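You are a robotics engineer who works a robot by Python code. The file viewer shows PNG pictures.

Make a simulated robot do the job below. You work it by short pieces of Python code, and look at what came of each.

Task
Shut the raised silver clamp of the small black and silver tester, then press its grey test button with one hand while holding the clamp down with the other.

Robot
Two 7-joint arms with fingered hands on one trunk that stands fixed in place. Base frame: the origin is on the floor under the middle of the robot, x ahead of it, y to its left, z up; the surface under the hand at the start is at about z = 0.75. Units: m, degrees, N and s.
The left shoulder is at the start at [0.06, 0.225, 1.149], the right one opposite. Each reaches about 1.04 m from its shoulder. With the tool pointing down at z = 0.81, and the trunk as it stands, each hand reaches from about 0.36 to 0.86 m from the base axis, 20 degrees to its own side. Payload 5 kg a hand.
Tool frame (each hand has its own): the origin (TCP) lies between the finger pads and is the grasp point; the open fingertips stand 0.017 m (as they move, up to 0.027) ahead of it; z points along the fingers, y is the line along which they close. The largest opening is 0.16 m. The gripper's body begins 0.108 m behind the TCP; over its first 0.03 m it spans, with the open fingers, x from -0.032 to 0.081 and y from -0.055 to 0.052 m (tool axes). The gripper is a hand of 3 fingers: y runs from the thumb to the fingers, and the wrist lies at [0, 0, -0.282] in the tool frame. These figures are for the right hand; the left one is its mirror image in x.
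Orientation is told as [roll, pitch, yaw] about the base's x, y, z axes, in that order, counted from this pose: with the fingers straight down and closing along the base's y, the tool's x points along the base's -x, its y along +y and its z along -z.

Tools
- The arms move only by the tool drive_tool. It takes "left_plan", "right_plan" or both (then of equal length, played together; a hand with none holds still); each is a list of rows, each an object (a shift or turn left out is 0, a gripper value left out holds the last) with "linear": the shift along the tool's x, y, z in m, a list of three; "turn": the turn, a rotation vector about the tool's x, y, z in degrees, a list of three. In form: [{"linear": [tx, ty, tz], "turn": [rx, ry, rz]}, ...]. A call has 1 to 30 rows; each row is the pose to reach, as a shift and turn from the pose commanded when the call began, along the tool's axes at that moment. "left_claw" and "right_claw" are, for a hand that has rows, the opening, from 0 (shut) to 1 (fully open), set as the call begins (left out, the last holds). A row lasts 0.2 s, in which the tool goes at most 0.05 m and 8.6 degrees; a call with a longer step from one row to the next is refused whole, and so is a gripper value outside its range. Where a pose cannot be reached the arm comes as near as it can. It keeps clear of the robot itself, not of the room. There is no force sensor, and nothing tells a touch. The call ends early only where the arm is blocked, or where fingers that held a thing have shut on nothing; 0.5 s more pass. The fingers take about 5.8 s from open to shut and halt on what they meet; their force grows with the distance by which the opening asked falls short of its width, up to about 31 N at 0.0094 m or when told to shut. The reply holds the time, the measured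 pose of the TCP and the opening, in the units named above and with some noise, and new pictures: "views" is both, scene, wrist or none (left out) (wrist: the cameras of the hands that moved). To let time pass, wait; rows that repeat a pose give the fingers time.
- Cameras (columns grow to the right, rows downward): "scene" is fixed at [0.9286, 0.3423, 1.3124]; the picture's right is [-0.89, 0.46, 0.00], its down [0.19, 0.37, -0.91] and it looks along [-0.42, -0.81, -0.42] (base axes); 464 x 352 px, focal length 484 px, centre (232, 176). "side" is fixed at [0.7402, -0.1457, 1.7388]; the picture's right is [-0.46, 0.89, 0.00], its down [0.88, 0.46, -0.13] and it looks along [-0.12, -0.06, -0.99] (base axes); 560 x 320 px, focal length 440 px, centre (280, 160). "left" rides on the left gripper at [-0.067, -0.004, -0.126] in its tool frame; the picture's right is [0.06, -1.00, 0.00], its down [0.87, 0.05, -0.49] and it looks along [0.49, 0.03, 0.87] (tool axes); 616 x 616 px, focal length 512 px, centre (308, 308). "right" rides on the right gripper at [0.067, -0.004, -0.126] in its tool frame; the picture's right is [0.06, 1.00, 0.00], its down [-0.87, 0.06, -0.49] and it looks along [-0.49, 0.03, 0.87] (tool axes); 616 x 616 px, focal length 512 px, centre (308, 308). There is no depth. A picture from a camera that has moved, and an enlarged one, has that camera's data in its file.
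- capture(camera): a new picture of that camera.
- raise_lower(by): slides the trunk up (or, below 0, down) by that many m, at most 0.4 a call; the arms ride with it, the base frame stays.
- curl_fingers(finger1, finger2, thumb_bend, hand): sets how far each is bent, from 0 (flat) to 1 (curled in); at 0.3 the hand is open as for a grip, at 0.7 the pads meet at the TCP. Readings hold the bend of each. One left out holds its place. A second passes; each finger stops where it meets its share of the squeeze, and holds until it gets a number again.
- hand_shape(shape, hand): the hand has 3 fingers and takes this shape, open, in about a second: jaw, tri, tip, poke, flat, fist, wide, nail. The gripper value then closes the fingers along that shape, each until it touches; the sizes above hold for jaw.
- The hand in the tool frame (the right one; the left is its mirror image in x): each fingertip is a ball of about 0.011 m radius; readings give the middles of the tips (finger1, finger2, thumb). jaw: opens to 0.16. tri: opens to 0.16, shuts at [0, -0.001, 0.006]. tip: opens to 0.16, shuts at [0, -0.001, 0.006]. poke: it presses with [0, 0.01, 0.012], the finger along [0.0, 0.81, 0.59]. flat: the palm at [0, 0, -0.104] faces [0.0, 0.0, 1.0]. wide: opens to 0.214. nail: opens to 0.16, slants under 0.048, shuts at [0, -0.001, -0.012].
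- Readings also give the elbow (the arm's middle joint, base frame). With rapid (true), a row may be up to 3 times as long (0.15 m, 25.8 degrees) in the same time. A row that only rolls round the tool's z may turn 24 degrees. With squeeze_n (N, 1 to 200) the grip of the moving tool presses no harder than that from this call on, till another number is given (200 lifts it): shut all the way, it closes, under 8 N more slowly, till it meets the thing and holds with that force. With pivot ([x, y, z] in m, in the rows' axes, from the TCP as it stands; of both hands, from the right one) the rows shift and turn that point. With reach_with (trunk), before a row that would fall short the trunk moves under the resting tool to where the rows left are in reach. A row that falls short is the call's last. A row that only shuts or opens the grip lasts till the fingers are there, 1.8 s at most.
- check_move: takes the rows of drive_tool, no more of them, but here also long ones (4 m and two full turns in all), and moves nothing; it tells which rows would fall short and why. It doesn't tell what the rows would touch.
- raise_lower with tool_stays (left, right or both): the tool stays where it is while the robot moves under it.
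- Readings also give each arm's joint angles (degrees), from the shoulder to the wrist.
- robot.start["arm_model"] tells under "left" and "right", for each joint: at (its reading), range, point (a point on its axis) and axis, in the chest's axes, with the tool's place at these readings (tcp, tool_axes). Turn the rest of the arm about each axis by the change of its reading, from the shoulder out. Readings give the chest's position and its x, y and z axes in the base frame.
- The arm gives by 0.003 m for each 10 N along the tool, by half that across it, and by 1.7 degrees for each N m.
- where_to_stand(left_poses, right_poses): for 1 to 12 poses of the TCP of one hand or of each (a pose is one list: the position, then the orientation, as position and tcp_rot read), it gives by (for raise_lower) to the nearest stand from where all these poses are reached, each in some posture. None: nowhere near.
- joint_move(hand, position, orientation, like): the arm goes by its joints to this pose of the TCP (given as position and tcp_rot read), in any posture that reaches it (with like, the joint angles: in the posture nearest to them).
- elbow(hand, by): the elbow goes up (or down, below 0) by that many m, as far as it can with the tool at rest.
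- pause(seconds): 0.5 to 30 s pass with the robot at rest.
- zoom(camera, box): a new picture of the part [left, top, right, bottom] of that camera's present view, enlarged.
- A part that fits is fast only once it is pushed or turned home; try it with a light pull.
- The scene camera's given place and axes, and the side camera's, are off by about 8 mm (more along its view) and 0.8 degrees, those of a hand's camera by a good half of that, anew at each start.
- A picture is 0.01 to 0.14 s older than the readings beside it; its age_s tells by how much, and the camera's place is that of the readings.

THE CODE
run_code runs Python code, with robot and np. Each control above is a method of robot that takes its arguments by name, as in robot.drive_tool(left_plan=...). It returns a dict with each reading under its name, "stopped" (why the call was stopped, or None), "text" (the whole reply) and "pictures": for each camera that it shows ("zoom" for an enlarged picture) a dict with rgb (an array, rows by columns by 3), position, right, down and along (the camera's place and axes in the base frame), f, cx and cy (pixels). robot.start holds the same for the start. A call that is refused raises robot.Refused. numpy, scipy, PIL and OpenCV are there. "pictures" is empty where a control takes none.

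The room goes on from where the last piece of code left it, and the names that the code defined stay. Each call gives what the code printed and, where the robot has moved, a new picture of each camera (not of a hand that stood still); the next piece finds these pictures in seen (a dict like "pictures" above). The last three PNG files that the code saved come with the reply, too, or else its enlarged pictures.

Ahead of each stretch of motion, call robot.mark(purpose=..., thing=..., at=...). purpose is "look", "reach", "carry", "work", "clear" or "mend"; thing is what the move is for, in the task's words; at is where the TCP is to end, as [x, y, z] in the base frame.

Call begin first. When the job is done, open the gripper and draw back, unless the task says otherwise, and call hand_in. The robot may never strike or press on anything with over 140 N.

Request:
begin()

```text
The code runs in /workdir/runs/start0.
clock: 0.0
left_position: [0.532, 0.0034, 1.1236]
left_tcp_rot: [0.1, 0.0, 0.0]
left_width: 0.1601
left_shape: jaw
left_bend: [0.3, 0.3, 0.3]
left_fingertips: [[-0.0152, 0.0912, 0.0052], [0.0148, 0.0913, 0.006], [-0.0003, -0.0912, 0.0046]]
left_joint angles: [-36.5, 31.0, -6.3, 92.1, -38.1, 80.8, 104.7]
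left_elbow: [0.2547, 0.2032, 1.5011]
right_position: [0.5975, -0.4602, 1.1211]
right_tcp_rot: [0.2, 0.0, -0.1]
right_width: 0.1598
right_shape: jaw
right_bend: [0.3, 0.3, 0.3]
right_fingertips: [[0.0149, 0.0896, 0.0067], [-0.0152, 0.0896, 0.0065], [0.0002, -0.0921, 0.0055]]
right_joint angles: [22.0, 24.3, 11.7, 77.6, -51.8, 90.2, -122.4]
right_elbow: [0.2476, -0.408, 1.452]
trunk travel left (down, up): [-0.537, 0.053]
chest position: [-0.0005, 0.0007, 1.1486]
chest axes: [[1.0, 0.0002, -0.0001], [-0.0002, 1.0, 0.0001], [0.0001, -0.0001, 1.0]]
at 0 s; pictures: scene, right, left, side
```

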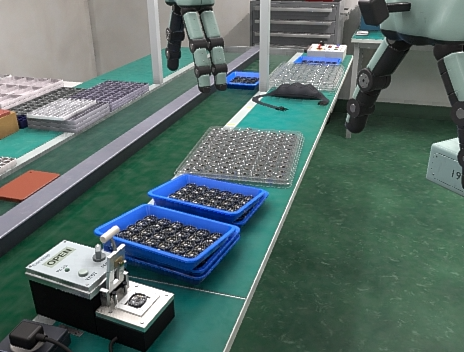

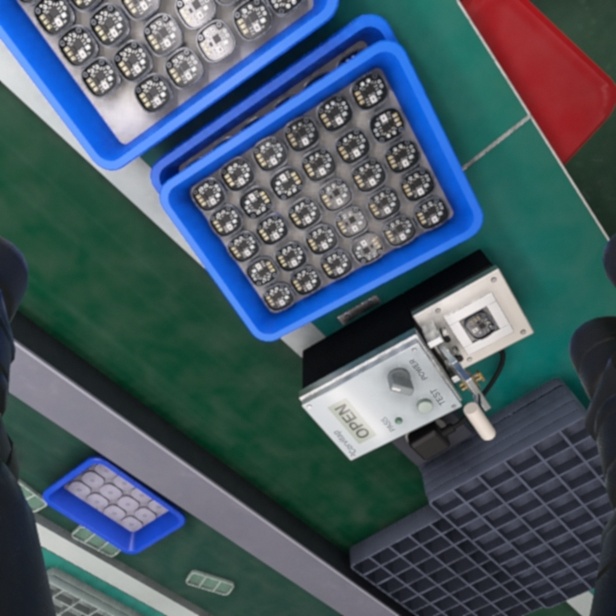

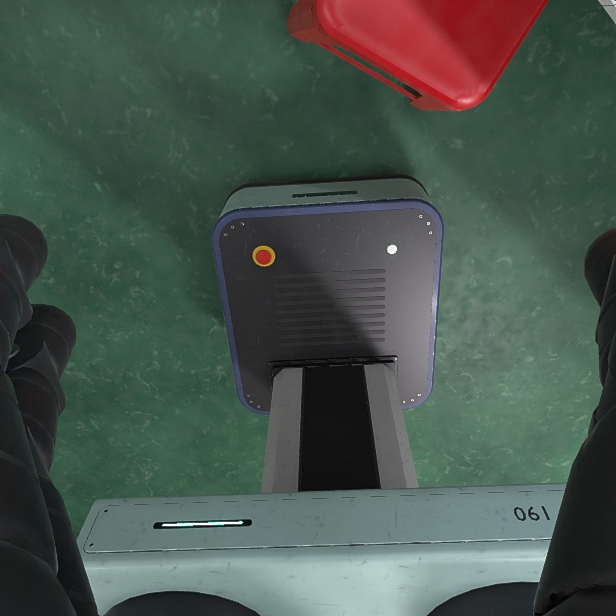

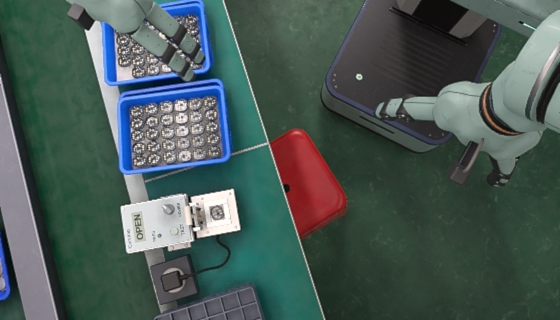

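```python
from PIL import Image
import json
print(robot.start.keys())
for k,v in robot.start['pictures'].items():
    print(k,{a:(b if a!='rgb' else b.shape) for a,b in v.items()})
print(robot.start['arm_model'])
Z={}
Z['scene']=robot.zoom(camera='scene',box=[70,215,190,335])['pictures']['zoom']
Z['side']=robot.zoom(camera='side',box=[115,170,250,275])['pictures']['zoom']
Z['right']=robot.zoom(camera='right',box=[370,270,550,450])['pictures']['zoom']
for k,v in Z.items():
    print(k,{a:(b if a!='rgb' else b.shape) for a,b in v.items()})
```

```text
dict_keys(['stopped', 'text', 'clock', 'left_position', 'left_tcp_rot', 'left_width', 'left_shape', 'left_bend', 'left_fingertips', 'left_joint angles', 'left_elbow', 'right_position', 'right_tcp_rot', 'right_width', 'right_shape', 'right_bend', 'right_fingertips', 'right_joint angles', 'right_elbow', 'trunk travel left (down, up)', 'chest position', 'chest axes', 'pictures', 'arm_model'])
scene {'position': array([0.9286, 0.3423, 1.3124]), 'right': array([-0.8879,  0.46  ,  0.    ]), 'down': array([ 0.1935,  0.3735, -0.9072]), 'along': array([-0.4173, -0.8055, -0.4207]), 'f': 483.6, 'cx': 232.0, 'cy': 176.0, 'age_s': 0.029, 'rgb': (352, 464, 3)}
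right {'position': array([ 0.5298, -0.4628,  1.2464]), 'right': array([-0.0612,  0.9981,  0.002 ]), 'down': array([0.8688, 0.0523, 0.4925]), 'along': array([ 0.4915,  0.0319, -0.8703]), 'f': 512.4, 'cx': 308.0, 'cy': 308.0, 'age_s': 0.026, 'rgb': (616, 616, 3)}
left {'position': array([ 6.0040e-01, -3.0000e-04,  1.2489e+00]), 'right': array([-0.0617, -0.9981,  0.001 ]), 'down': array([-0.8695,  0.0543,  0.491 ]), 'along': array([-0.4902,  0.0294, -0.8711]), 'f': 512.4, 'cx': 308.0, 'cy': 308.0, 'age_s': 0.033, 'rgb': (616, 616, 3)}
side {'position': array([ 0.7402, -0.1457,  1.7388]), 'right': array([-0.4599,  0.888 ,  0.    ]), 'down': array([ 0.8802,  0.4559, -0.1322]), 'along': array([-0.1174, -0.0608, -0.9912]), 'f': 439.6, 'cx': 280.0, 'cy': 160.0, 'age_s': 0.031, 'rgb': (320, 560, 3)}
{'left': {'at': [-36.54, 31.0, -6.27, 92.06, -38.05, 80.84, 104.74], 'range': [[-129.0, 129.0], [-84.0, 118.0], [-147.0, 147.0], [2.0, 147.0], [-164.0, 164.0], [-164.0, 164.0], [-172.0, 172.0]], 'point': [[0.0599, 0.1664, -0.1604], [0.0599, 0.2249, 0.0001], [0.1097, 0.2257, 0.1098], [0.2552, 0.2052, 0.3526], [0.3554, 0.1402, 0.3458], [0.5318, 0.0033, 0.2571], [0.5318, 0.0033, 0.1871]], 'axis': [[-0.0001, 0.343, 0.9394], [0.5955, 0.7547, -0.2755], [-0.4137, -0.006, -0.9104], [0.5167, 0.8218, -0.2402], [-0.7343, 0.5696, 0.3694], [0.2201, 0.8375, 0.5001], [-0.0002, 0.0001, 1.0]], 'slides': [False, False, False, False, False, False, False], 'tcp': [0.5319, 0.0033, -0.0247], 'tool_axes': [[-1.0, -0.0002, -0.0002], [-0.0002, 1.0, -0.0001], [0.0002, -0.0001, -1.0]]}, 'right': {'at': [21.99, 24.34, 11.66, 77.58, -51.82, 90.21, -122.42], 'range': [[-129.0, 129.0], [-84.0, 118.0], [-147.0, 147.0], [2.0, 147.0], [-164.0, 164.0], [-164.0, 164.0], [-172.0, 172.0]], 'point': [[0.0599, -0.1662, -0.1603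], [0.0599, -0.2247, 0.0001], [0.1059, -0.2798, 0.0969], [0.2485, -0.4084, 0.3059], [0.3645, -0.4368, 0.3121], [0.5962, -0.4604, 0.2529], [0.5962, -0.4603, 0.1829]], 'axis': [[0.0001, 0.3428, -0.9394], [0.3745, 0.871, 0.3179], [0.3821, -0.4574, 0.803], [0.1961, 0.8893, 0.4132], [0.9641, -0.0979, -0.2467], [0.4654, 0.7311, -0.499], [0.0008, 0.0012, -1.0]], 'slides': [False, False, False, False, False, False, False], 'tcp': [0.5964, -0.46, -0.0289], 'tool_axes': [[-1.0, 0.0011, -0.0008], [0.0011, 1.0, 0.0012], [0.0008, 0.0012, -1.0]]}}
scene {'position': array([0.9286, 0.3423, 1.3124]), 'right': array([-0.8879,  0.46  ,  0.    ]), 'down': array([ 0.1935,  0.3735, -0.9072]), 'along': array([-0.4173, -0.8055, -0.4207]), 'f': 1418.4, 'cx': 531.2, 'cy': -114.4, 'age_s': 0.029, 'rgb': (352, 464, 3)}
side {'position': array([ 0.7402, -0.1457,  1.7388]), 'right': array([-0.4599,  0.888 ,  0.    ]), 'down': array([ 0.8802,  0.4559, -0.1322]), 'along': array([-0.1174, -0.0608, -0.9912]), 'f': 1339.7, 'cx': 577.1, 'cy': -30.5, 'age_s': 0.031, 'rgb': (320, 560, 3)}
right {'position': array([ 0.5298, -0.4628,  1.2464]), 'right': array([-0.0612,  0.9981,  0.002 ]), 'down': array([0.8688, 0.0523, 0.4925]), 'along': array([ 0.4915,  0.0319, -0.8703]), 'f': 1753.4, 'cx': -212.2, 'cy': 130.0, 'age_s': 0.026, 'rgb': (616, 616, 3)}
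at 0 s; pictures: 002_zoom.png, 003_zoom.png, 004_zoom.png
```

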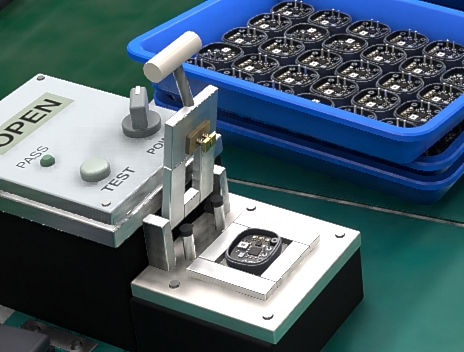

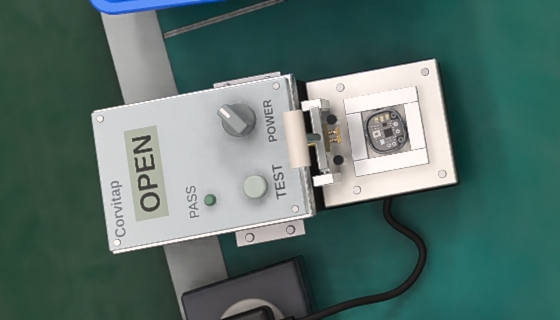

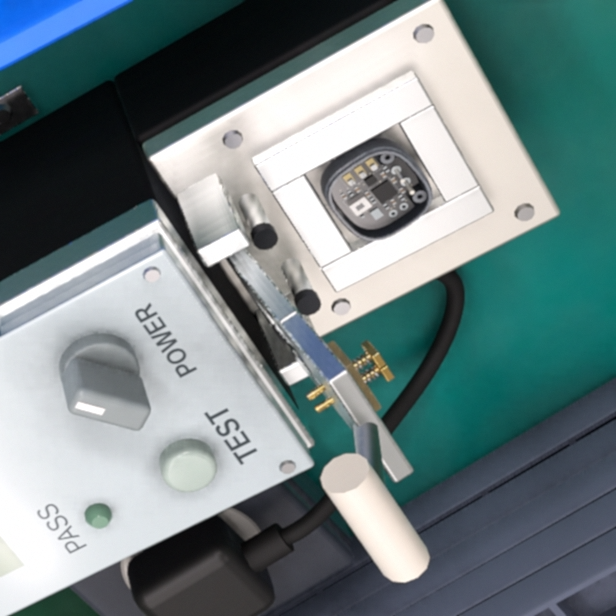

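```python
import cv2
def keep(p): return {k:(np.array(v) if k in('rgb','position','right','down','along') else v) for k,v in p.items()}
Z['scene2']=robot.zoom(camera='scene',box=[75,220,155,290])['pictures']['zoom']
Z['scene3']=robot.zoom(camera='scene',box=[85,265,175,340])['pictures']['zoom']
Z['side2']=robot.zoom(camera='side',box=[155,190,250,245])['pictures']['zoom']
Z['right2']=robot.zoom(camera='right',box=[405,320,515,450])['pictures']['zoom']
def sv(p,name,s=2):
    im=cv2.resize(p['rgb'],None,fx=s,fy=s,interpolation=cv2.INTER_CUBIC)
    Image.fromarray(im).save(name)
sv(Z['scene2'],'a.png');sv(Z['scene3'],'b.png');sv(Z['side2'],'c.png')
```

```text
at 0 s; pictures: a.png, b.png, c.png
```

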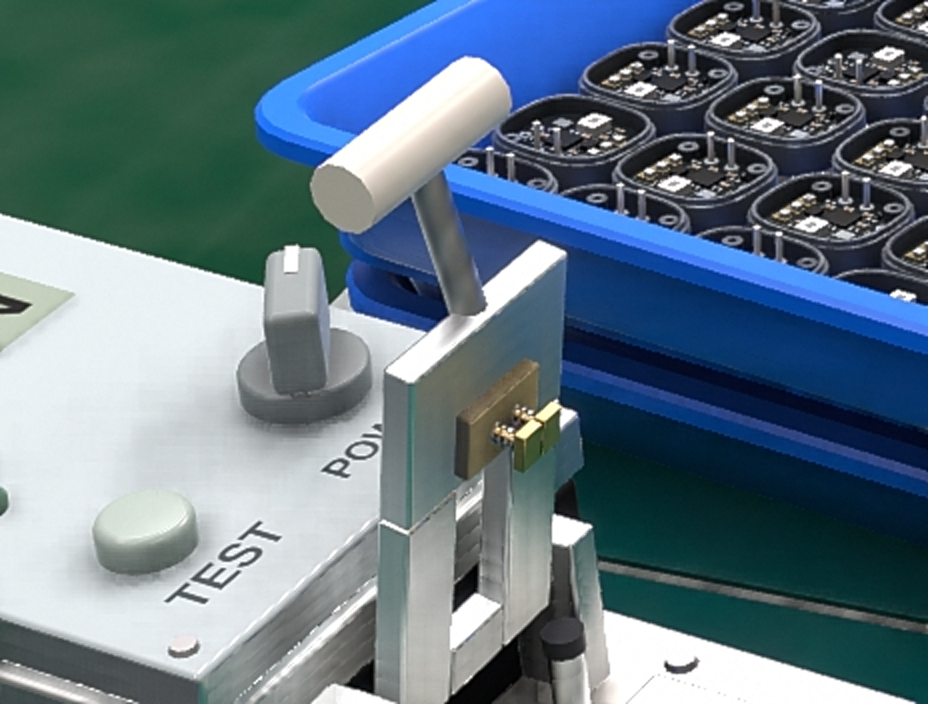

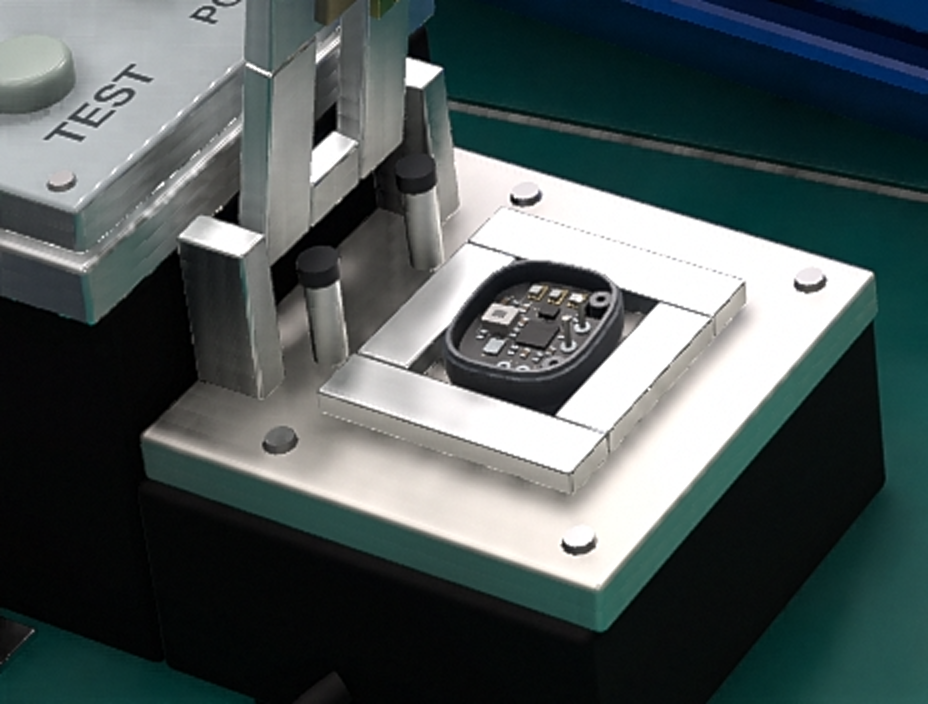

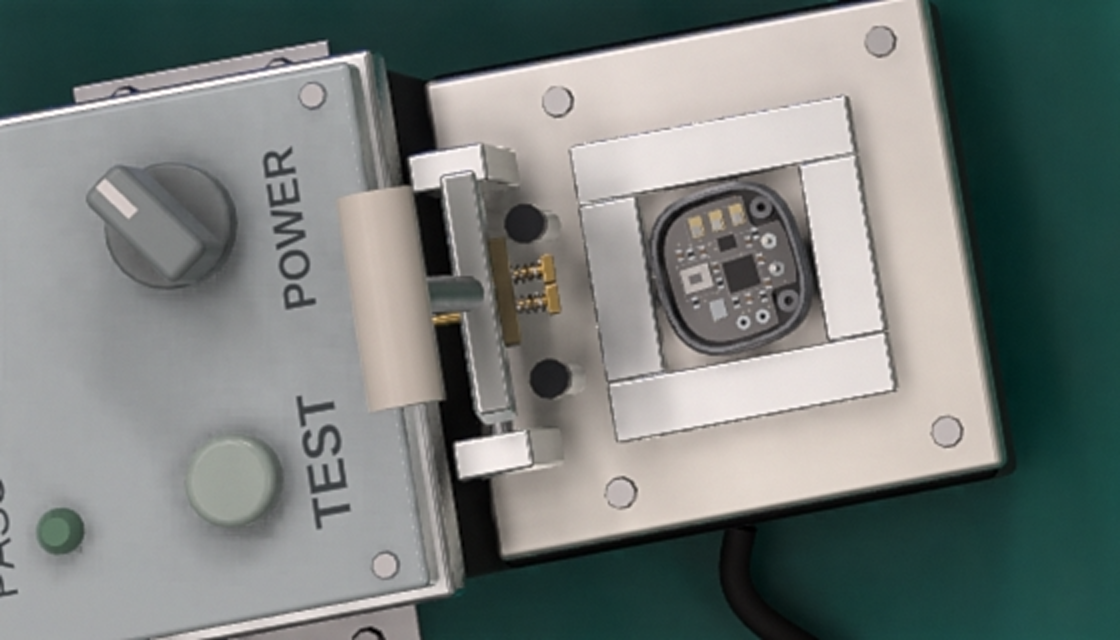

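```python
sv(Z['right2'],'a.png');sv(Z['right'],'b.png')
Z['scene4']=robot.zoom(camera='scene',box=[10,215,190,351])['pictures']['zoom']
sv(Z['scene4'],'c.png')
```

```text
at 0 s; pictures: a.png, b.png, c.png
```

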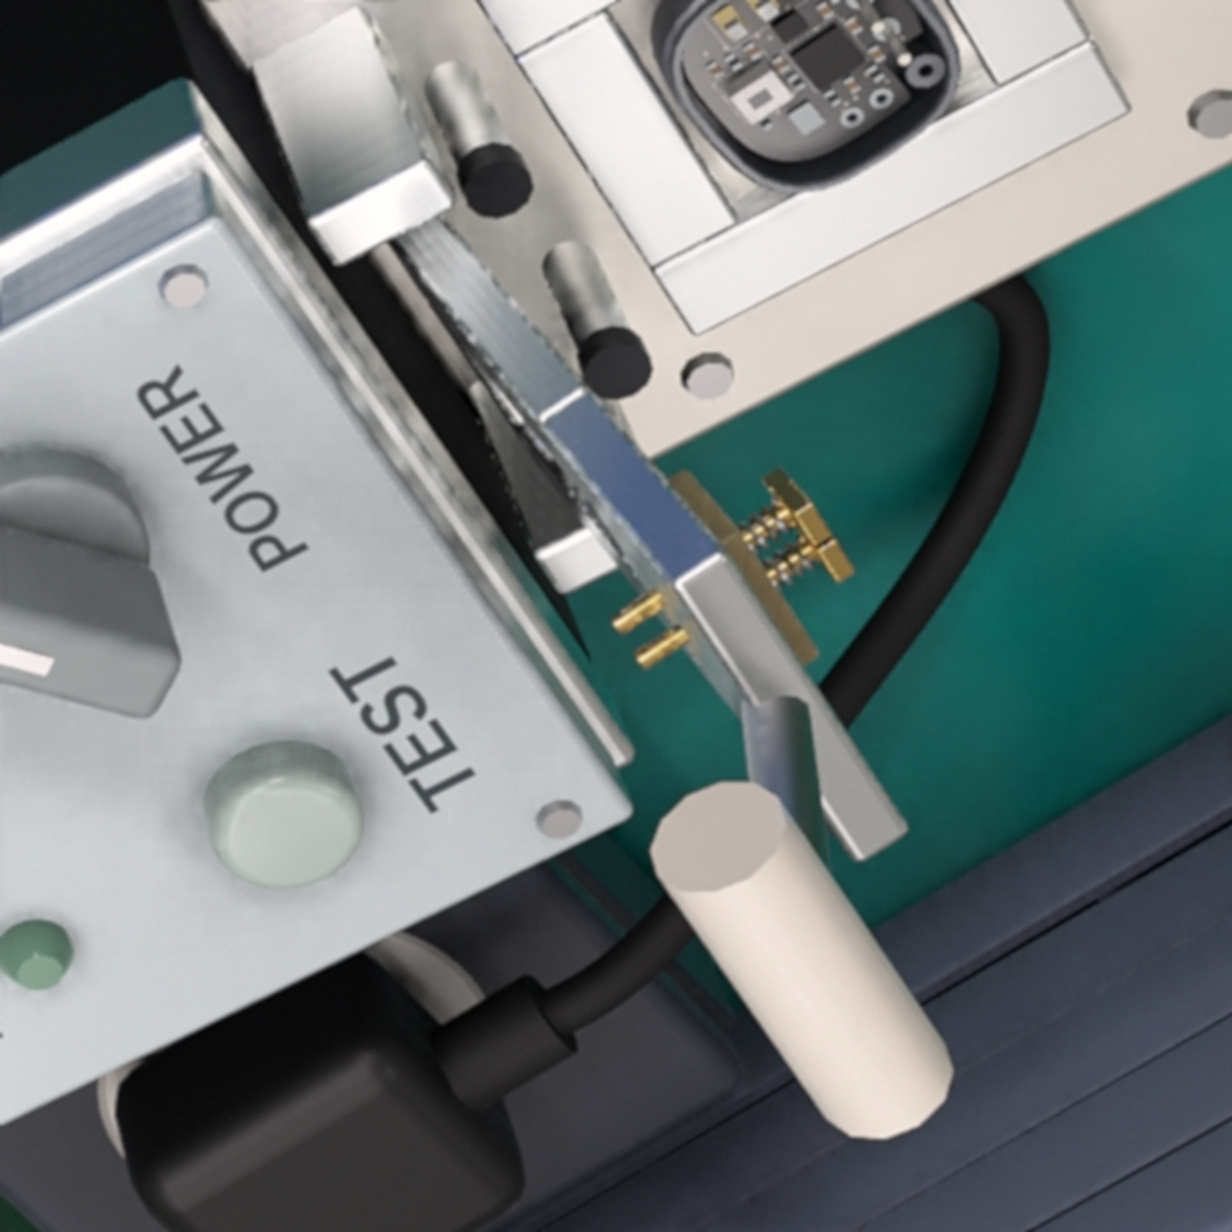

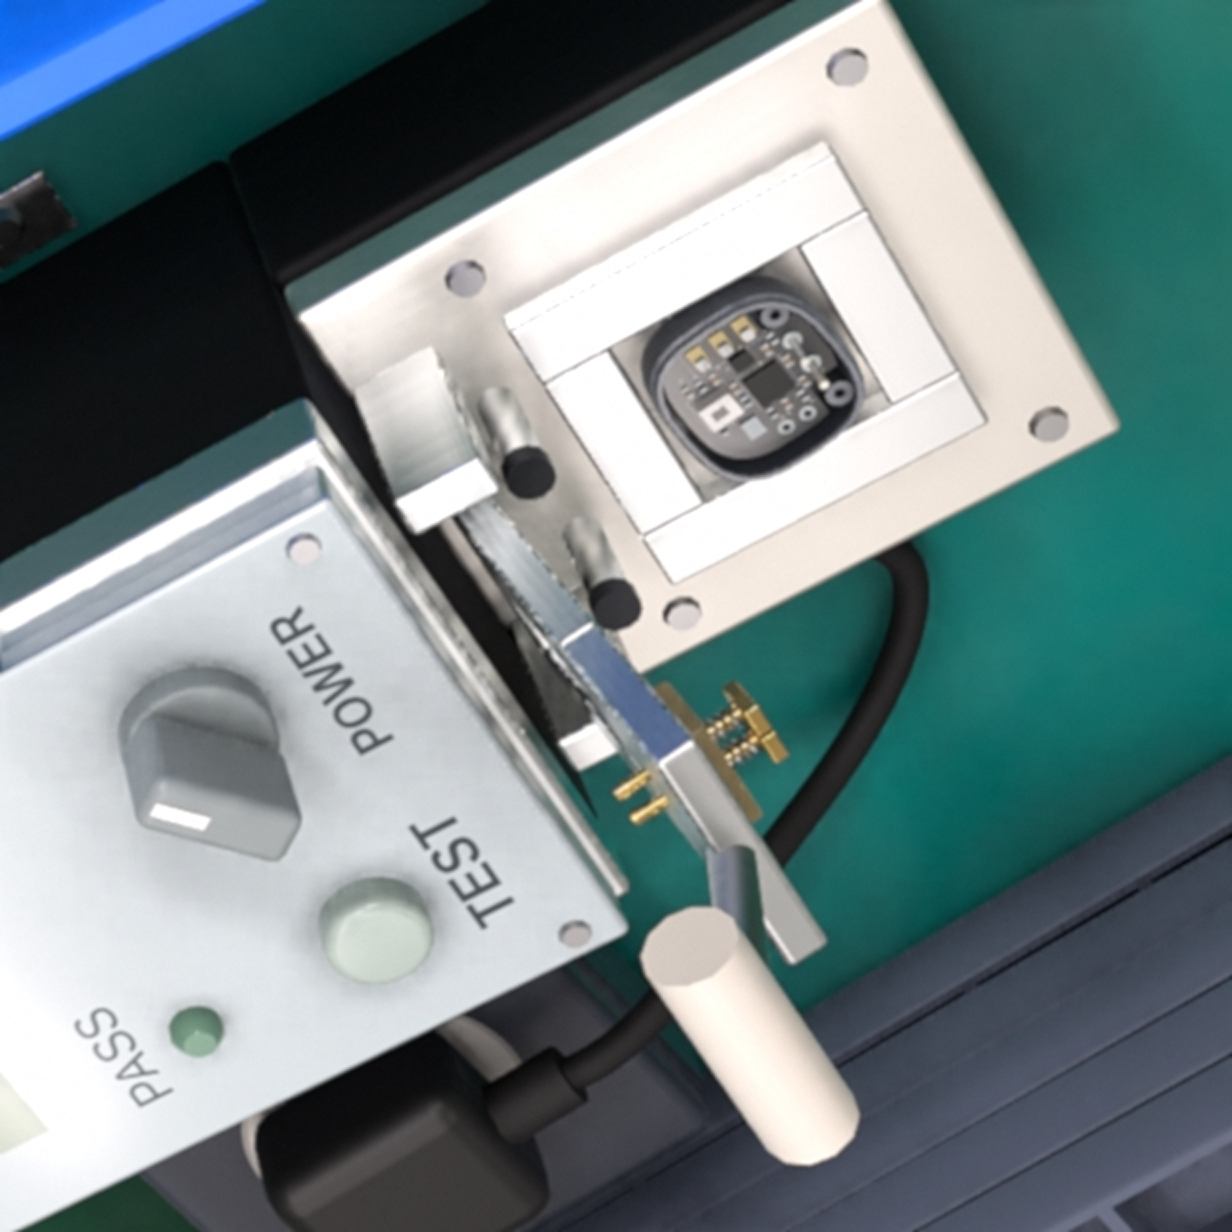

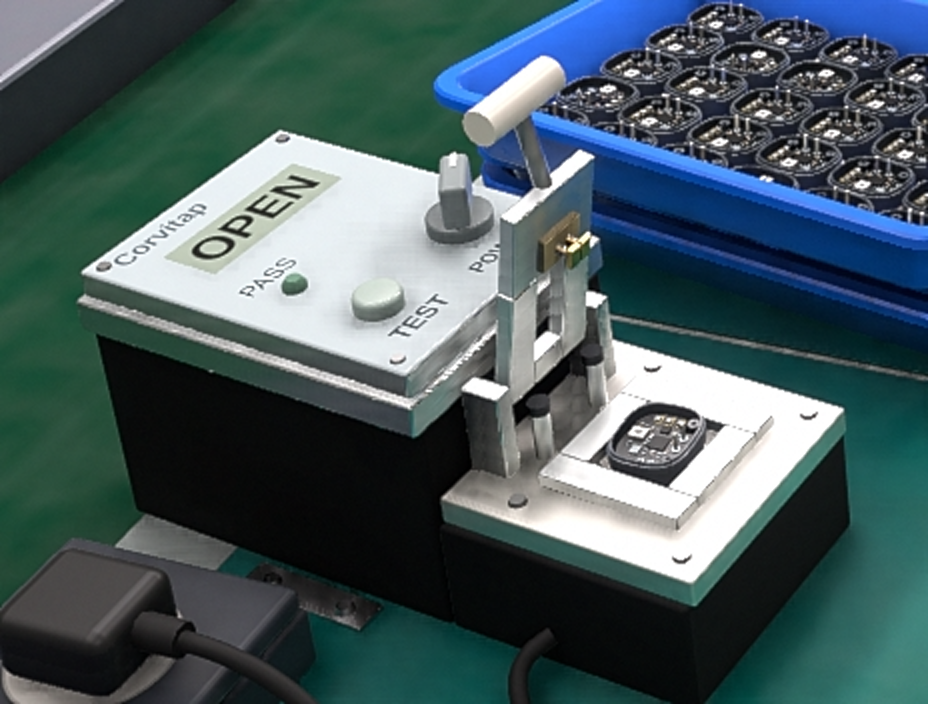

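```python
from scipy.optimize import least_squares
from scipy.spatial.transform import Rotation as R
obs={
's1':[('right',464,279),('side2',558,102),('scene3',526,192)],
's2':[('right',848,67),('side2',880,41),('scene3',809,278)],
's3':[('right',1050,424),('side2',947,431),('scene3',578,539)],
's4':[('right',682,614),('side2',621,493),('scene3',279,437)],
't1':[('right',304,549),('side2',312,95)],
't2':[('right',575,934),('side2',385,565),('scene2',183,645)],
'btn':[('right',379,941),('side2',231,481),('scene2',144,519)],
'st1':[('right2',497,183),('side2',524,222),('scene3',415,166)],
'st2':[('right2',617,366),('side2',549,378),('scene3',318,259)],
'h1':[('right2',718,836),('side2',375,192),('scene2',483,88)],
'h2':[('right2',886,1085),('side2',407,405),('scene2',340,198)],
'p1':[('right2',720,553),('side2',473,171),('scene2',566,252)],
'p2':[('right2',908,829),('side2',512,412),('scene2',411,385)],
'p3':[('right2',675,582),('side2',441,176),('scene2',540,240)],
'p4':[('right2',862,861),('side2',479,418),('scene2',386,369)],
'n1':[('right',506,320),('side2',571,148),('scene3',503,208)],
'n2':[('right',829,148),('side2',847,96),('scene3',746,282)],
'n3':[('right',985,421),('side2',895,388),('scene3',573,474)],
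'n4':[('right',673,583),('side2',618,441),('scene3',319,392)],
'pa1':[('right2',311,218),('side2',410,157)],
'pa2':[('right2',424,158),('side2',484,145),('scene3',444,68)],
'pa3':[('right2',451,203),('side2',489,181),('scene3',424,87)],
'pa4':[('right2',338,264),('side2',416,192)],
'pb1':[('scene3',178,237),('side2',460,478),('right2',563,594)],
'pb2':[('scene3',243,256),('side2',533,466)],
'pb3':[('scene3',264,234),('side2',528,430)],
'pb4':[('scene3',202,215),('side2',454,441),('right2',536,551)],
'knob':[('scene2',292,259),('side2',116,199),('right',180,817)],
}
camof=lambda n:n.rstrip('0123456789')
def projc(p,X,dc=np.zeros(6)):
    Rm=R.from_rotvec(dc[3:]).as_matrix()
    d=np.asarray(X)-(p['position']+dc[:3])
    z=d@(Rm@p['along'])
    return np.stack([p['cx']+p['f']*(d@(Rm@p['right']))/z,p['cy']+p['f']*(d@(Rm@p['down']))/z],-1)
names=list(obs);cams=['scene','side','right']
sig={'scene':(0.006,0.6),'side':(0.006,0.6),'right':(0.003,0.3)}
def res(x):
    dc={c:x[6*i:6*i+6] for i,c in enumerate(cams)}
    P=x[18:].reshape(-1,3);r=[]
    for n,X in zip(names,P):
        for im,u,v in obs[n]:
            r+=list((projc(Z[im],X,dc[camof(im)])-np.array([u,v])/2)/1.0)
    for c in cams:
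        r+=list(dc[c][:3]/sig[c][0])+list(np.degrees(dc[c][3:])/sig[c][1])
    return np.array(r)
x0=np.r_[np.zeros(18),np.tile([0.83,-0.3,0.85],len(names))]
s=least_squares(res,x0)
DC={c:s.x[6*i:6*i+6] for i,c in enumerate(cams)}
P=dict(zip(names,s.x[18:].reshape(-1,3)))
np.set_printoptions(precision=4,suppress=True,linewidth=150)
for c in cams: print(c,DC[c][:3],np.degrees(DC[c][3:]))
print('rms',np.sqrt(np.mean(s.fun**2)),np.abs(s.fun).max())
C=np.linalg.inv(s.jac.T@s.jac);print(np.sqrt(np.diag(C))[18:21])
for n in names: print(n,P[n])
```

```text
scene [0.0004 0.0007 0.0051] [-0.2964 -0.4675 -0.1349]
side [-0.0025  0.0004 -0.0016] [-0.6185  0.3824  0.0956]
right [ 0.0005 -0.0003 -0.0009] [ 0.0819  0.148  -0.0265]
rms 0.48667557064780287 1.7256759676633635
[0.0035 0.0033 0.005 ]
s1 [ 0.7702 -0.3196  0.8103]
s2 [ 0.7337 -0.2729  0.8103]
s3 [ 0.7897 -0.2292  0.8099]
s4 [ 0.8262 -0.2759  0.8102]
t1 [ 0.7869 -0.3488  0.857 ]
t2 [ 0.8509 -0.299   0.8562]
btn [ 0.8501 -0.3283  0.8605]
st1 [ 0.7908 -0.3109  0.8293]
st2 [ 0.8126 -0.2939  0.8292]
h1 [ 0.7917 -0.316   0.9291]
h2 [ 0.8187 -0.2953  0.9289]
p1 [ 0.7835 -0.3095  0.9005]
p2 [ 0.8142 -0.2852  0.8999]
p3 [ 0.7863 -0.3133  0.9014]
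p4 [ 0.8171 -0.2892  0.9013]
n1 [ 0.7758 -0.3132  0.8127]
n2 [ 0.745  -0.2735  0.813 ]
n3 [ 0.7871 -0.2406  0.8135]
n4 [ 0.8182 -0.28    0.8136]
pa1 [ 0.7895 -0.3323  0.8396]
pa2 [ 0.7817 -0.3222  0.8395]
pa3 [ 0.7867 -0.3185  0.8396]
pa4 [ 0.7945 -0.3286  0.8398]
pb1 [ 0.8343 -0.2977  0.8395]
pb2 [ 0.8261 -0.2874  0.8395]
pb3 [ 0.8214 -0.2912  0.8396]
pb4 [ 0.8292 -0.3016  0.8394]
knob [ 0.8162 -0.3644  0.8779]
at 0 s; pictures: none, as the robot has not moved
```

```python
a=(P['s3']-P['s2'])+(P['s4']-P['s1']);a[2]=0;a/=np.linalg.norm(a)
f=np.array([-a[1],a[0],0]);up=np.array([0,0,1.])
O=np.mean([P[k] for k in ['pa1','pa2','pa3','pa4','pb1','pb2','pb3','pb4']],0);O[2]=0
M=np.stack([a,f,up])
loc=lambda X:M@(np.asarray(X)-O)
wor=lambda l:O+M.T@np.asarray(l)
print(a,f,O,np.degrees(np.arctan2(f[1],f[0])))
for n in names: print(n,loc(P[n]))
Z['h']=robot.zoom(camera='side',box=[180,195,215,240])['pictures']['zoom']
Z['h2']=robot.zoom(camera='scene',box=[95,265,145,315])['pictures']['zoom']
Z['h3']=robot.zoom(camera='scene',box=[140,0,260,110])['pictures']['zoom']
sv(Z['h'],'a.png');sv(Z['h2'],'b.png');sv(Z['h3'],'c.png')
print(robot.start['text'])
```

```text
[0.7879 0.6158 0.    ] [-0.6158  0.7879  0.    ] [ 0.8079 -0.3099  0.    ] 128.01320447759076
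s1 [-0.0357  0.0156  0.8103]
s2 [-0.0357  0.0749  0.8103]
s3 [0.0354 0.0749 0.8099]
s4 [0.0354 0.0156 0.8102]
t1 [-0.0405 -0.0177  0.857 ]
t2 [ 0.0406 -0.0179  0.8562]
btn [ 0.0219 -0.0405  0.8605]
st1 [-0.0141  0.0098  0.8293]
st2 [0.0136 0.0098 0.8292]
h1 [-0.0165  0.0052  0.9291]
h2 [0.0175 0.0049 0.9289]
p1 [-0.019   0.0154  0.9005]
p2 [0.0202 0.0156 0.8999]
p3 [-0.0191  0.0107  0.9014]
p4 [0.02   0.0107 0.9013]
n1 [-0.0273  0.0172  0.8127]
n2 [-0.0271  0.0674  0.813 ]
n3 [0.0263 0.0674 0.8135]
n4 [0.0265 0.0173 0.8136]
pa1 [-0.0283 -0.0063  0.8396]
pa2 [-0.0282  0.0065  0.8395]
pa3 [-0.022   0.0063  0.8396]
pa4 [-0.0221 -0.0065  0.8398]
pb1 [ 0.0283 -0.0066  0.8395]
pb2 [0.0283 0.0066 0.8395]
pb3 [0.0222 0.0065 0.8396]
pb4 [ 0.0219 -0.0065  0.8394]
knob [-0.0271 -0.048   0.8779]
clock: 0.0
left_position: [0.532, 0.0034, 1.1236]
left_tcp_rot: [0.1, 0.0, 0.0]
left_width: 0.1601
left_shape: jaw
left_bend: [0.3, 0.3, 0.3]
left_fingertips: [[-0.0152, 0.0912, 0.0052], [0.0148, 0.0913, 0.006], [-0.0003, -0.0912, 0.0046]]
left_joint angles: [-36.5, 31.0, -6.3, 92.1, -38.1, 80.8, 104.7]
left_elbow: [0.2547, 0.2032, 1.5011]
right_position: [0.5975, -0.4602, 1.1211]
right_tcp_rot: [0.2, 0.0, -0.1]
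right_width: 0.1598
right_shape: jaw
right_bend: [0.3, 0.3, 0.3]
right_fingertips: [[0.0149, 0.0896, 0.0067], [-0.0152, 0.0896, 0.0065], [0.0002, -0.0921, 0.0055]]
right_joint angles: [22.0, 24.3, 11.7, 77.6, -51.8, 90.2, -122.4]
right_elbow: [0.2476, -0.408, 1.452]
trunk travel left (down, up): [-0.537, 0.053]
chest position: [-0.0005, 0.0007, 1.1486]
chest axes: [[1.0, 0.0002, -0.0001], [-0.0002, 1.0, 0.0001], [0.0001, -0.0001, 1.0]]
at 0 s; pictures: a.png, b.png, c.png
```

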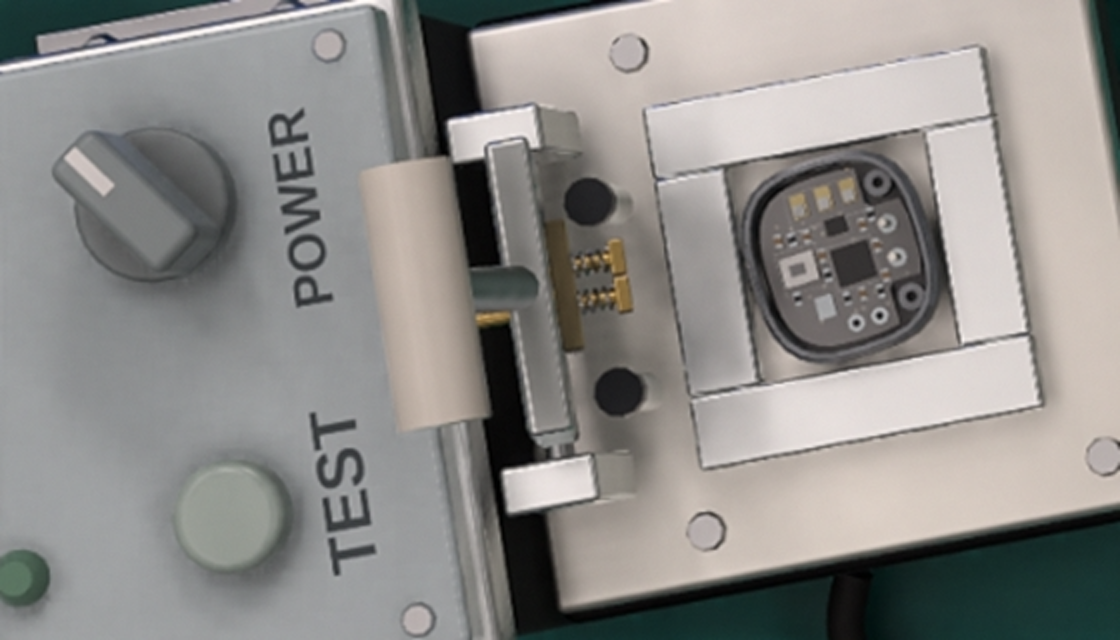

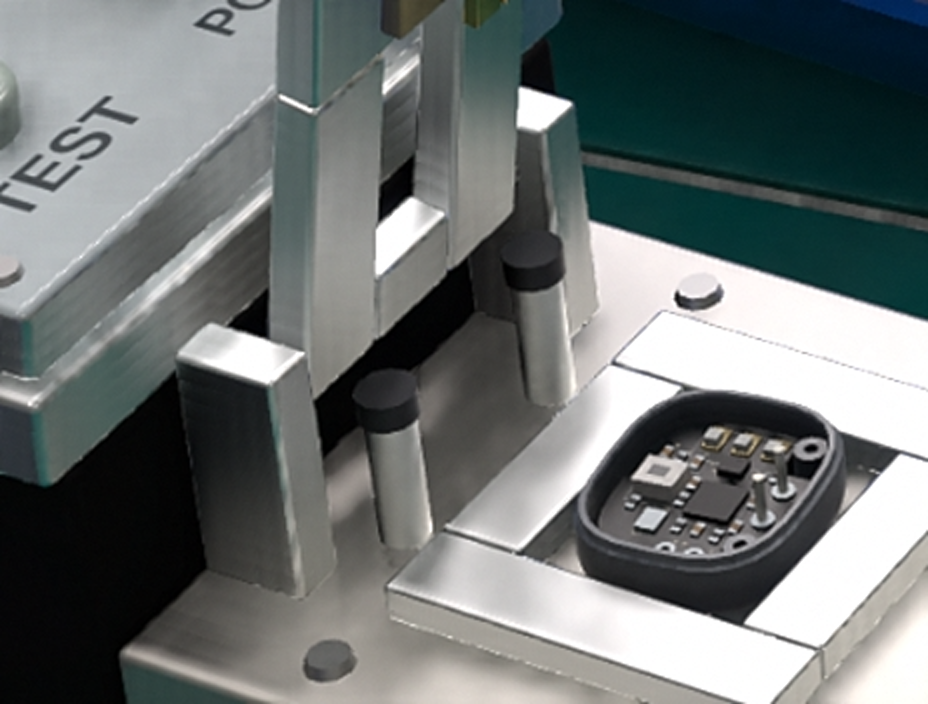

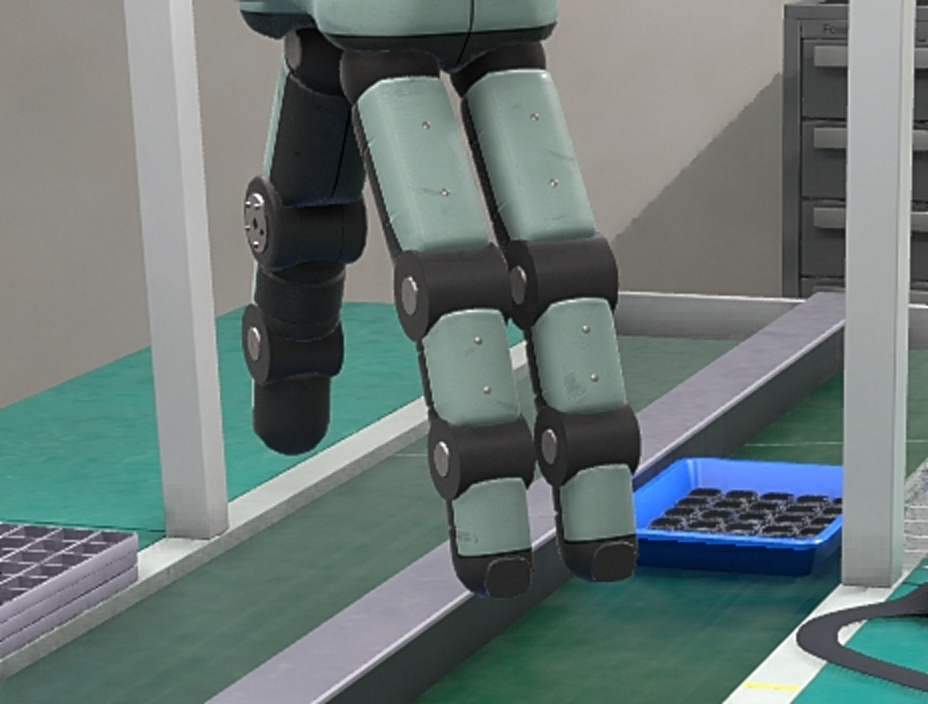

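```python
from scipy.spatial.transform import Slerp
R0=np.diag([-1.,1,-1])
rpy2R=lambda r:R.from_euler('xyz',r,degrees=True).as_matrix()@R0
R2rpy=lambda Rm:R.from_matrix(Rm@R0).as_euler('xyz',degrees=True)
def orient(head,tilt,roll=0):
    h=np.array([np.cos(np.radians(head)),np.sin(np.radians(head)),0]);t=np.radians(tilt)
    z=h*np.sin(t)-up*np.cos(t);y=-h*np.cos(t)-up*np.sin(t)
    return np.stack([np.cross(y,z),y,z],1)@R.from_euler('z',roll,degrees=True).as_matrix()
st=robot.start
cur={h:(np.array(st[h+'_position']),rpy2R(st[h+'_tcp_rot'])) for h in('left','right')}
def rows(h,poses,frm=None):
    p0,Rm=frm or cur[h]
    return [{'linear':[float(x) for x in Rm.T@(p-p0)],'turn':[float(x) for x in R.from_matrix(Rm.T@Q).as_rotvec(degrees=True)]} for p,Q in poses]
TIP=np.array([0,0.001,0.0055])
HZ=0.832;HR=0.097
arc=lambda ang,r=HR:wor([0,r*np.cos(np.radians(ang)),HZ+r*np.sin(np.radians(ang))])
for head,tilt in[(-52,54),(-52,48),(-45,54)]:
    Q=orient(head,tilt)
    ps=[(arc(104)+[0,0,.04]-Q@TIP,Q)]+[(arc(g)-Q@TIP,Q) for g in(104,80,50,17)]
    print(head,tilt,R2rpy(Q));print(robot.check_move(left_plan=rows('left',ps))['text'])
for head,tilt,roll in[(-7,30,0),(-7,40,0),(-7,25,83),(10,35,0),(-7,30,45)]:
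    Q=orient(head,tilt,roll)
    ps=[(P['btn']+[0,0,d]-Q@TIP,Q) for d in(.06,.03,.006)]
    print(head,tilt,roll,R2rpy(Q));print(robot.check_move(right_plan=rows('right',ps))['text'])
```

```text
-52 54 [-54.   0.  38.]
every row is in reach
left fingertips at the last pose, as now bent (base frame): [[0.73, -0.187, 0.788], [0.707, -0.206, 0.788], [0.784, -0.28, 0.937]]
-52 48 [-48.   0.  38.]
every row is in reach
left fingertips at the last pose, as now bent (base frame): [[0.726, -0.181, 0.794], [0.702, -0.2, 0.794], [0.789, -0.286, 0.931]]
-45 54 [-54.   0.  45.]
every row is in reach
left fingertips at the last pose, as now bent (base frame): [[0.724, -0.19, 0.788], [0.703, -0.211, 0.788], [0.789, -0.276, 0.937]]
-7 30 0 [-30.   0.  83.]
every row is in reach
right fingertips at the last pose, as now bent (base frame): [[0.772, -0.334, 0.819], [0.775, -0.305, 0.819], [0.929, -0.338, 0.912]]
-7 40 0 [-40.   0.  83.]
every row is in reach
right fingertips at the last pose, as now bent (base frame): [[0.781, -0.336, 0.807], [0.784, -0.306, 0.806], [0.92, -0.337, 0.925]]
-7 25 83 [ -3.2525 -24.801    0.7153]
every row is in reach
right fingertips at the last pose, as now bent (base frame): [[0.837, -0.24, 0.852], [0.864, -0.24, 0.865], [0.848, -0.422, 0.87]]
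10 35 0 [-35.   0. 100.]
every row is in reach
right fingertips at the last pose, as now bent (base frame): [[0.781, -0.356, 0.813], [0.776, -0.327, 0.813], [0.924, -0.315, 0.919]]
-7 30 45 [-22.2077 -20.7048  42.1066]
every row is in reach
right fingertips at the last pose, as now bent (base frame): [[0.793, -0.269, 0.827], [0.814, -0.25, 0.837], [0.897, -0.401, 0.898]]
at 0 s; pictures: scene, side
```

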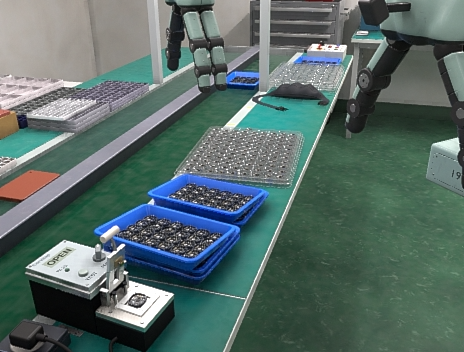

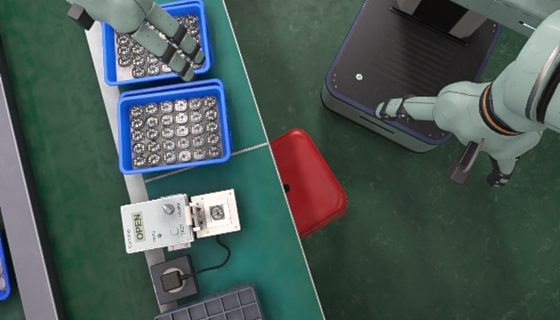

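```python
def upd(r,show=True):
    global last
    last=r
    for h in('left','right'):
        cur[h]=(np.array(r[h+'_position']),rpy2R(r[h+'_tcp_rot']))
    if show: print(r['text'])
QL=orient(-52,50)
robot.mark(purpose='reach',thing='raised silver clamp of the tester',at=[float(x) for x in arc(104)-QL@TIP])
upd(robot.hand_shape(shape='poke',hand='left'),False)
robot.mark(purpose='reach',thing='grey test button',at=[float(x) for x in P['btn']+[0,0,0.03]])
upd(robot.hand_shape(shape='poke',hand='right'))
Z['h3']=robot.zoom(camera='scene',box=[140,0,260,110])['pictures']['zoom']
sv(Z['h3'],'a.png')
```

```text
clock: 3.2
left_position: [0.532, 0.0033, 1.1236]
left_tcp_rot: [0.1, 0.0, 0.0]
left_width: 0.0001
left_shape: poke
left_bend: [0.7, 0.7, 1.0]
left_fingertips: [[-0.0144, 0.0257, -0.0255], [0.0145, 0.0256, -0.0248], [-0.0006, 0.0286, -0.0229]]
left_joint angles: [-36.5, 31.0, -6.3, 92.1, -38.1, 80.8, 104.7]
left_elbow: [0.2547, 0.2032, 1.5011]
right_position: [0.5974, -0.4603, 1.1212]
right_tcp_rot: [0.2, 0.0, -0.1]
right_width: 0.0
right_shape: poke
right_bend: [0.71, 0.71, 0.99]
right_fingertips: [[0.015, 0.0224, -0.0201], [-0.0148, 0.0218, -0.0199], [-0.0004, 0.0287, -0.0165]]
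right_joint angles: [22.0, 24.3, 11.7, 77.6, -51.8, 90.2, -122.4]
right_elbow: [0.2471, -0.4097, 1.4522]
trunk travel left (down, up): [-0.537, 0.053]
chest position: [-0.0005, 0.0007, 1.1486]
chest axes: [[1.0, 0.0, -0.0001], [0.0, 1.0, 0.0001], [0.0001, -0.0001, 1.0]]
at 3 s; pictures: scene, right, left, side, a.png
```

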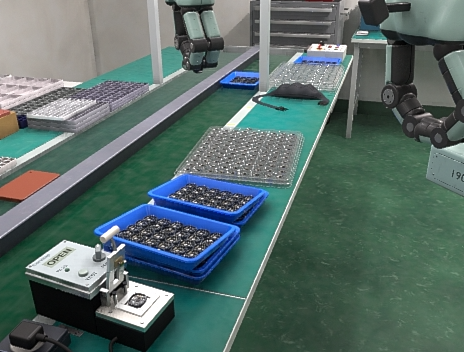

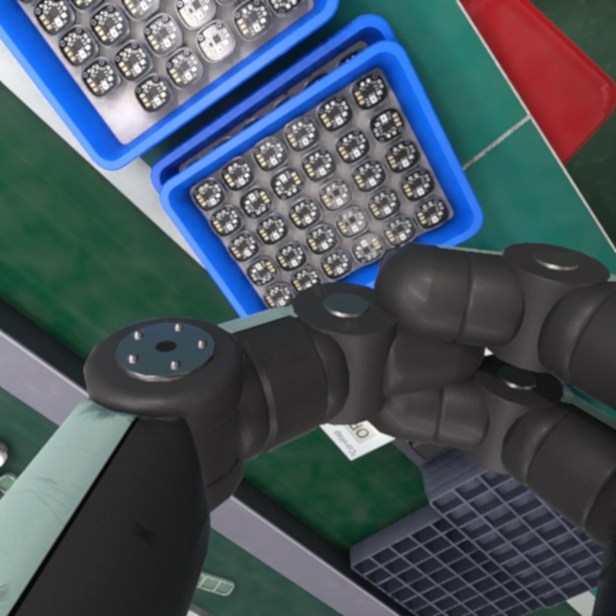

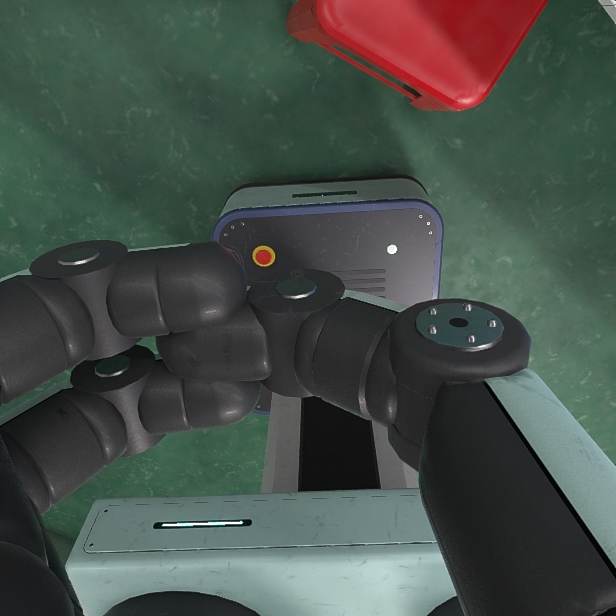

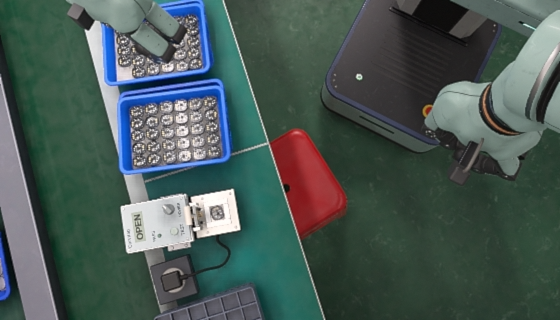

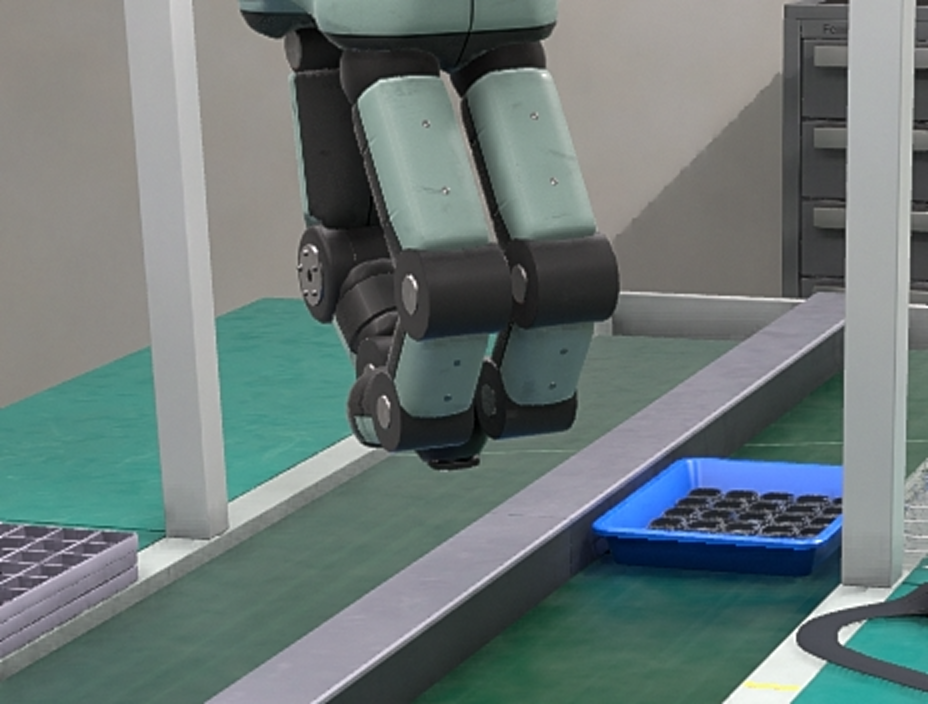

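```python
r=robot.capture(camera='left');print(r['text']);print(r.keys())
r2=robot.capture(camera='right')
Image.fromarray(np.hstack([r['pictures']['left']['rgb'],r2['pictures']['right']['rgb']])).save('a.png')
print(robot.check_move(left_plan=[{'linear':[0,0,0]}],right_plan=[{'linear':[0,0,0]}])['text'])
sv(robot.zoom(camera='scene',box=[344,30,464,170])['pictures']['zoom'],'b.png')
```

```text
taken
dict_keys(['stopped', 'text', 'taken', 'pictures'])
every row is in reach
left fingertips at the last pose, as now bent (base frame): [[0.547, 0.029, 1.149], [0.517, 0.029, 1.149], [0.532, 0.032, 1.147]]
right fingertips at the last pose, as now bent (base frame): [[0.581, -0.438, 1.141], [0.611, -0.438, 1.141], [0.596, -0.431, 1.137]]
at 3 s; pictures: scene, side, a.png, b.png
```

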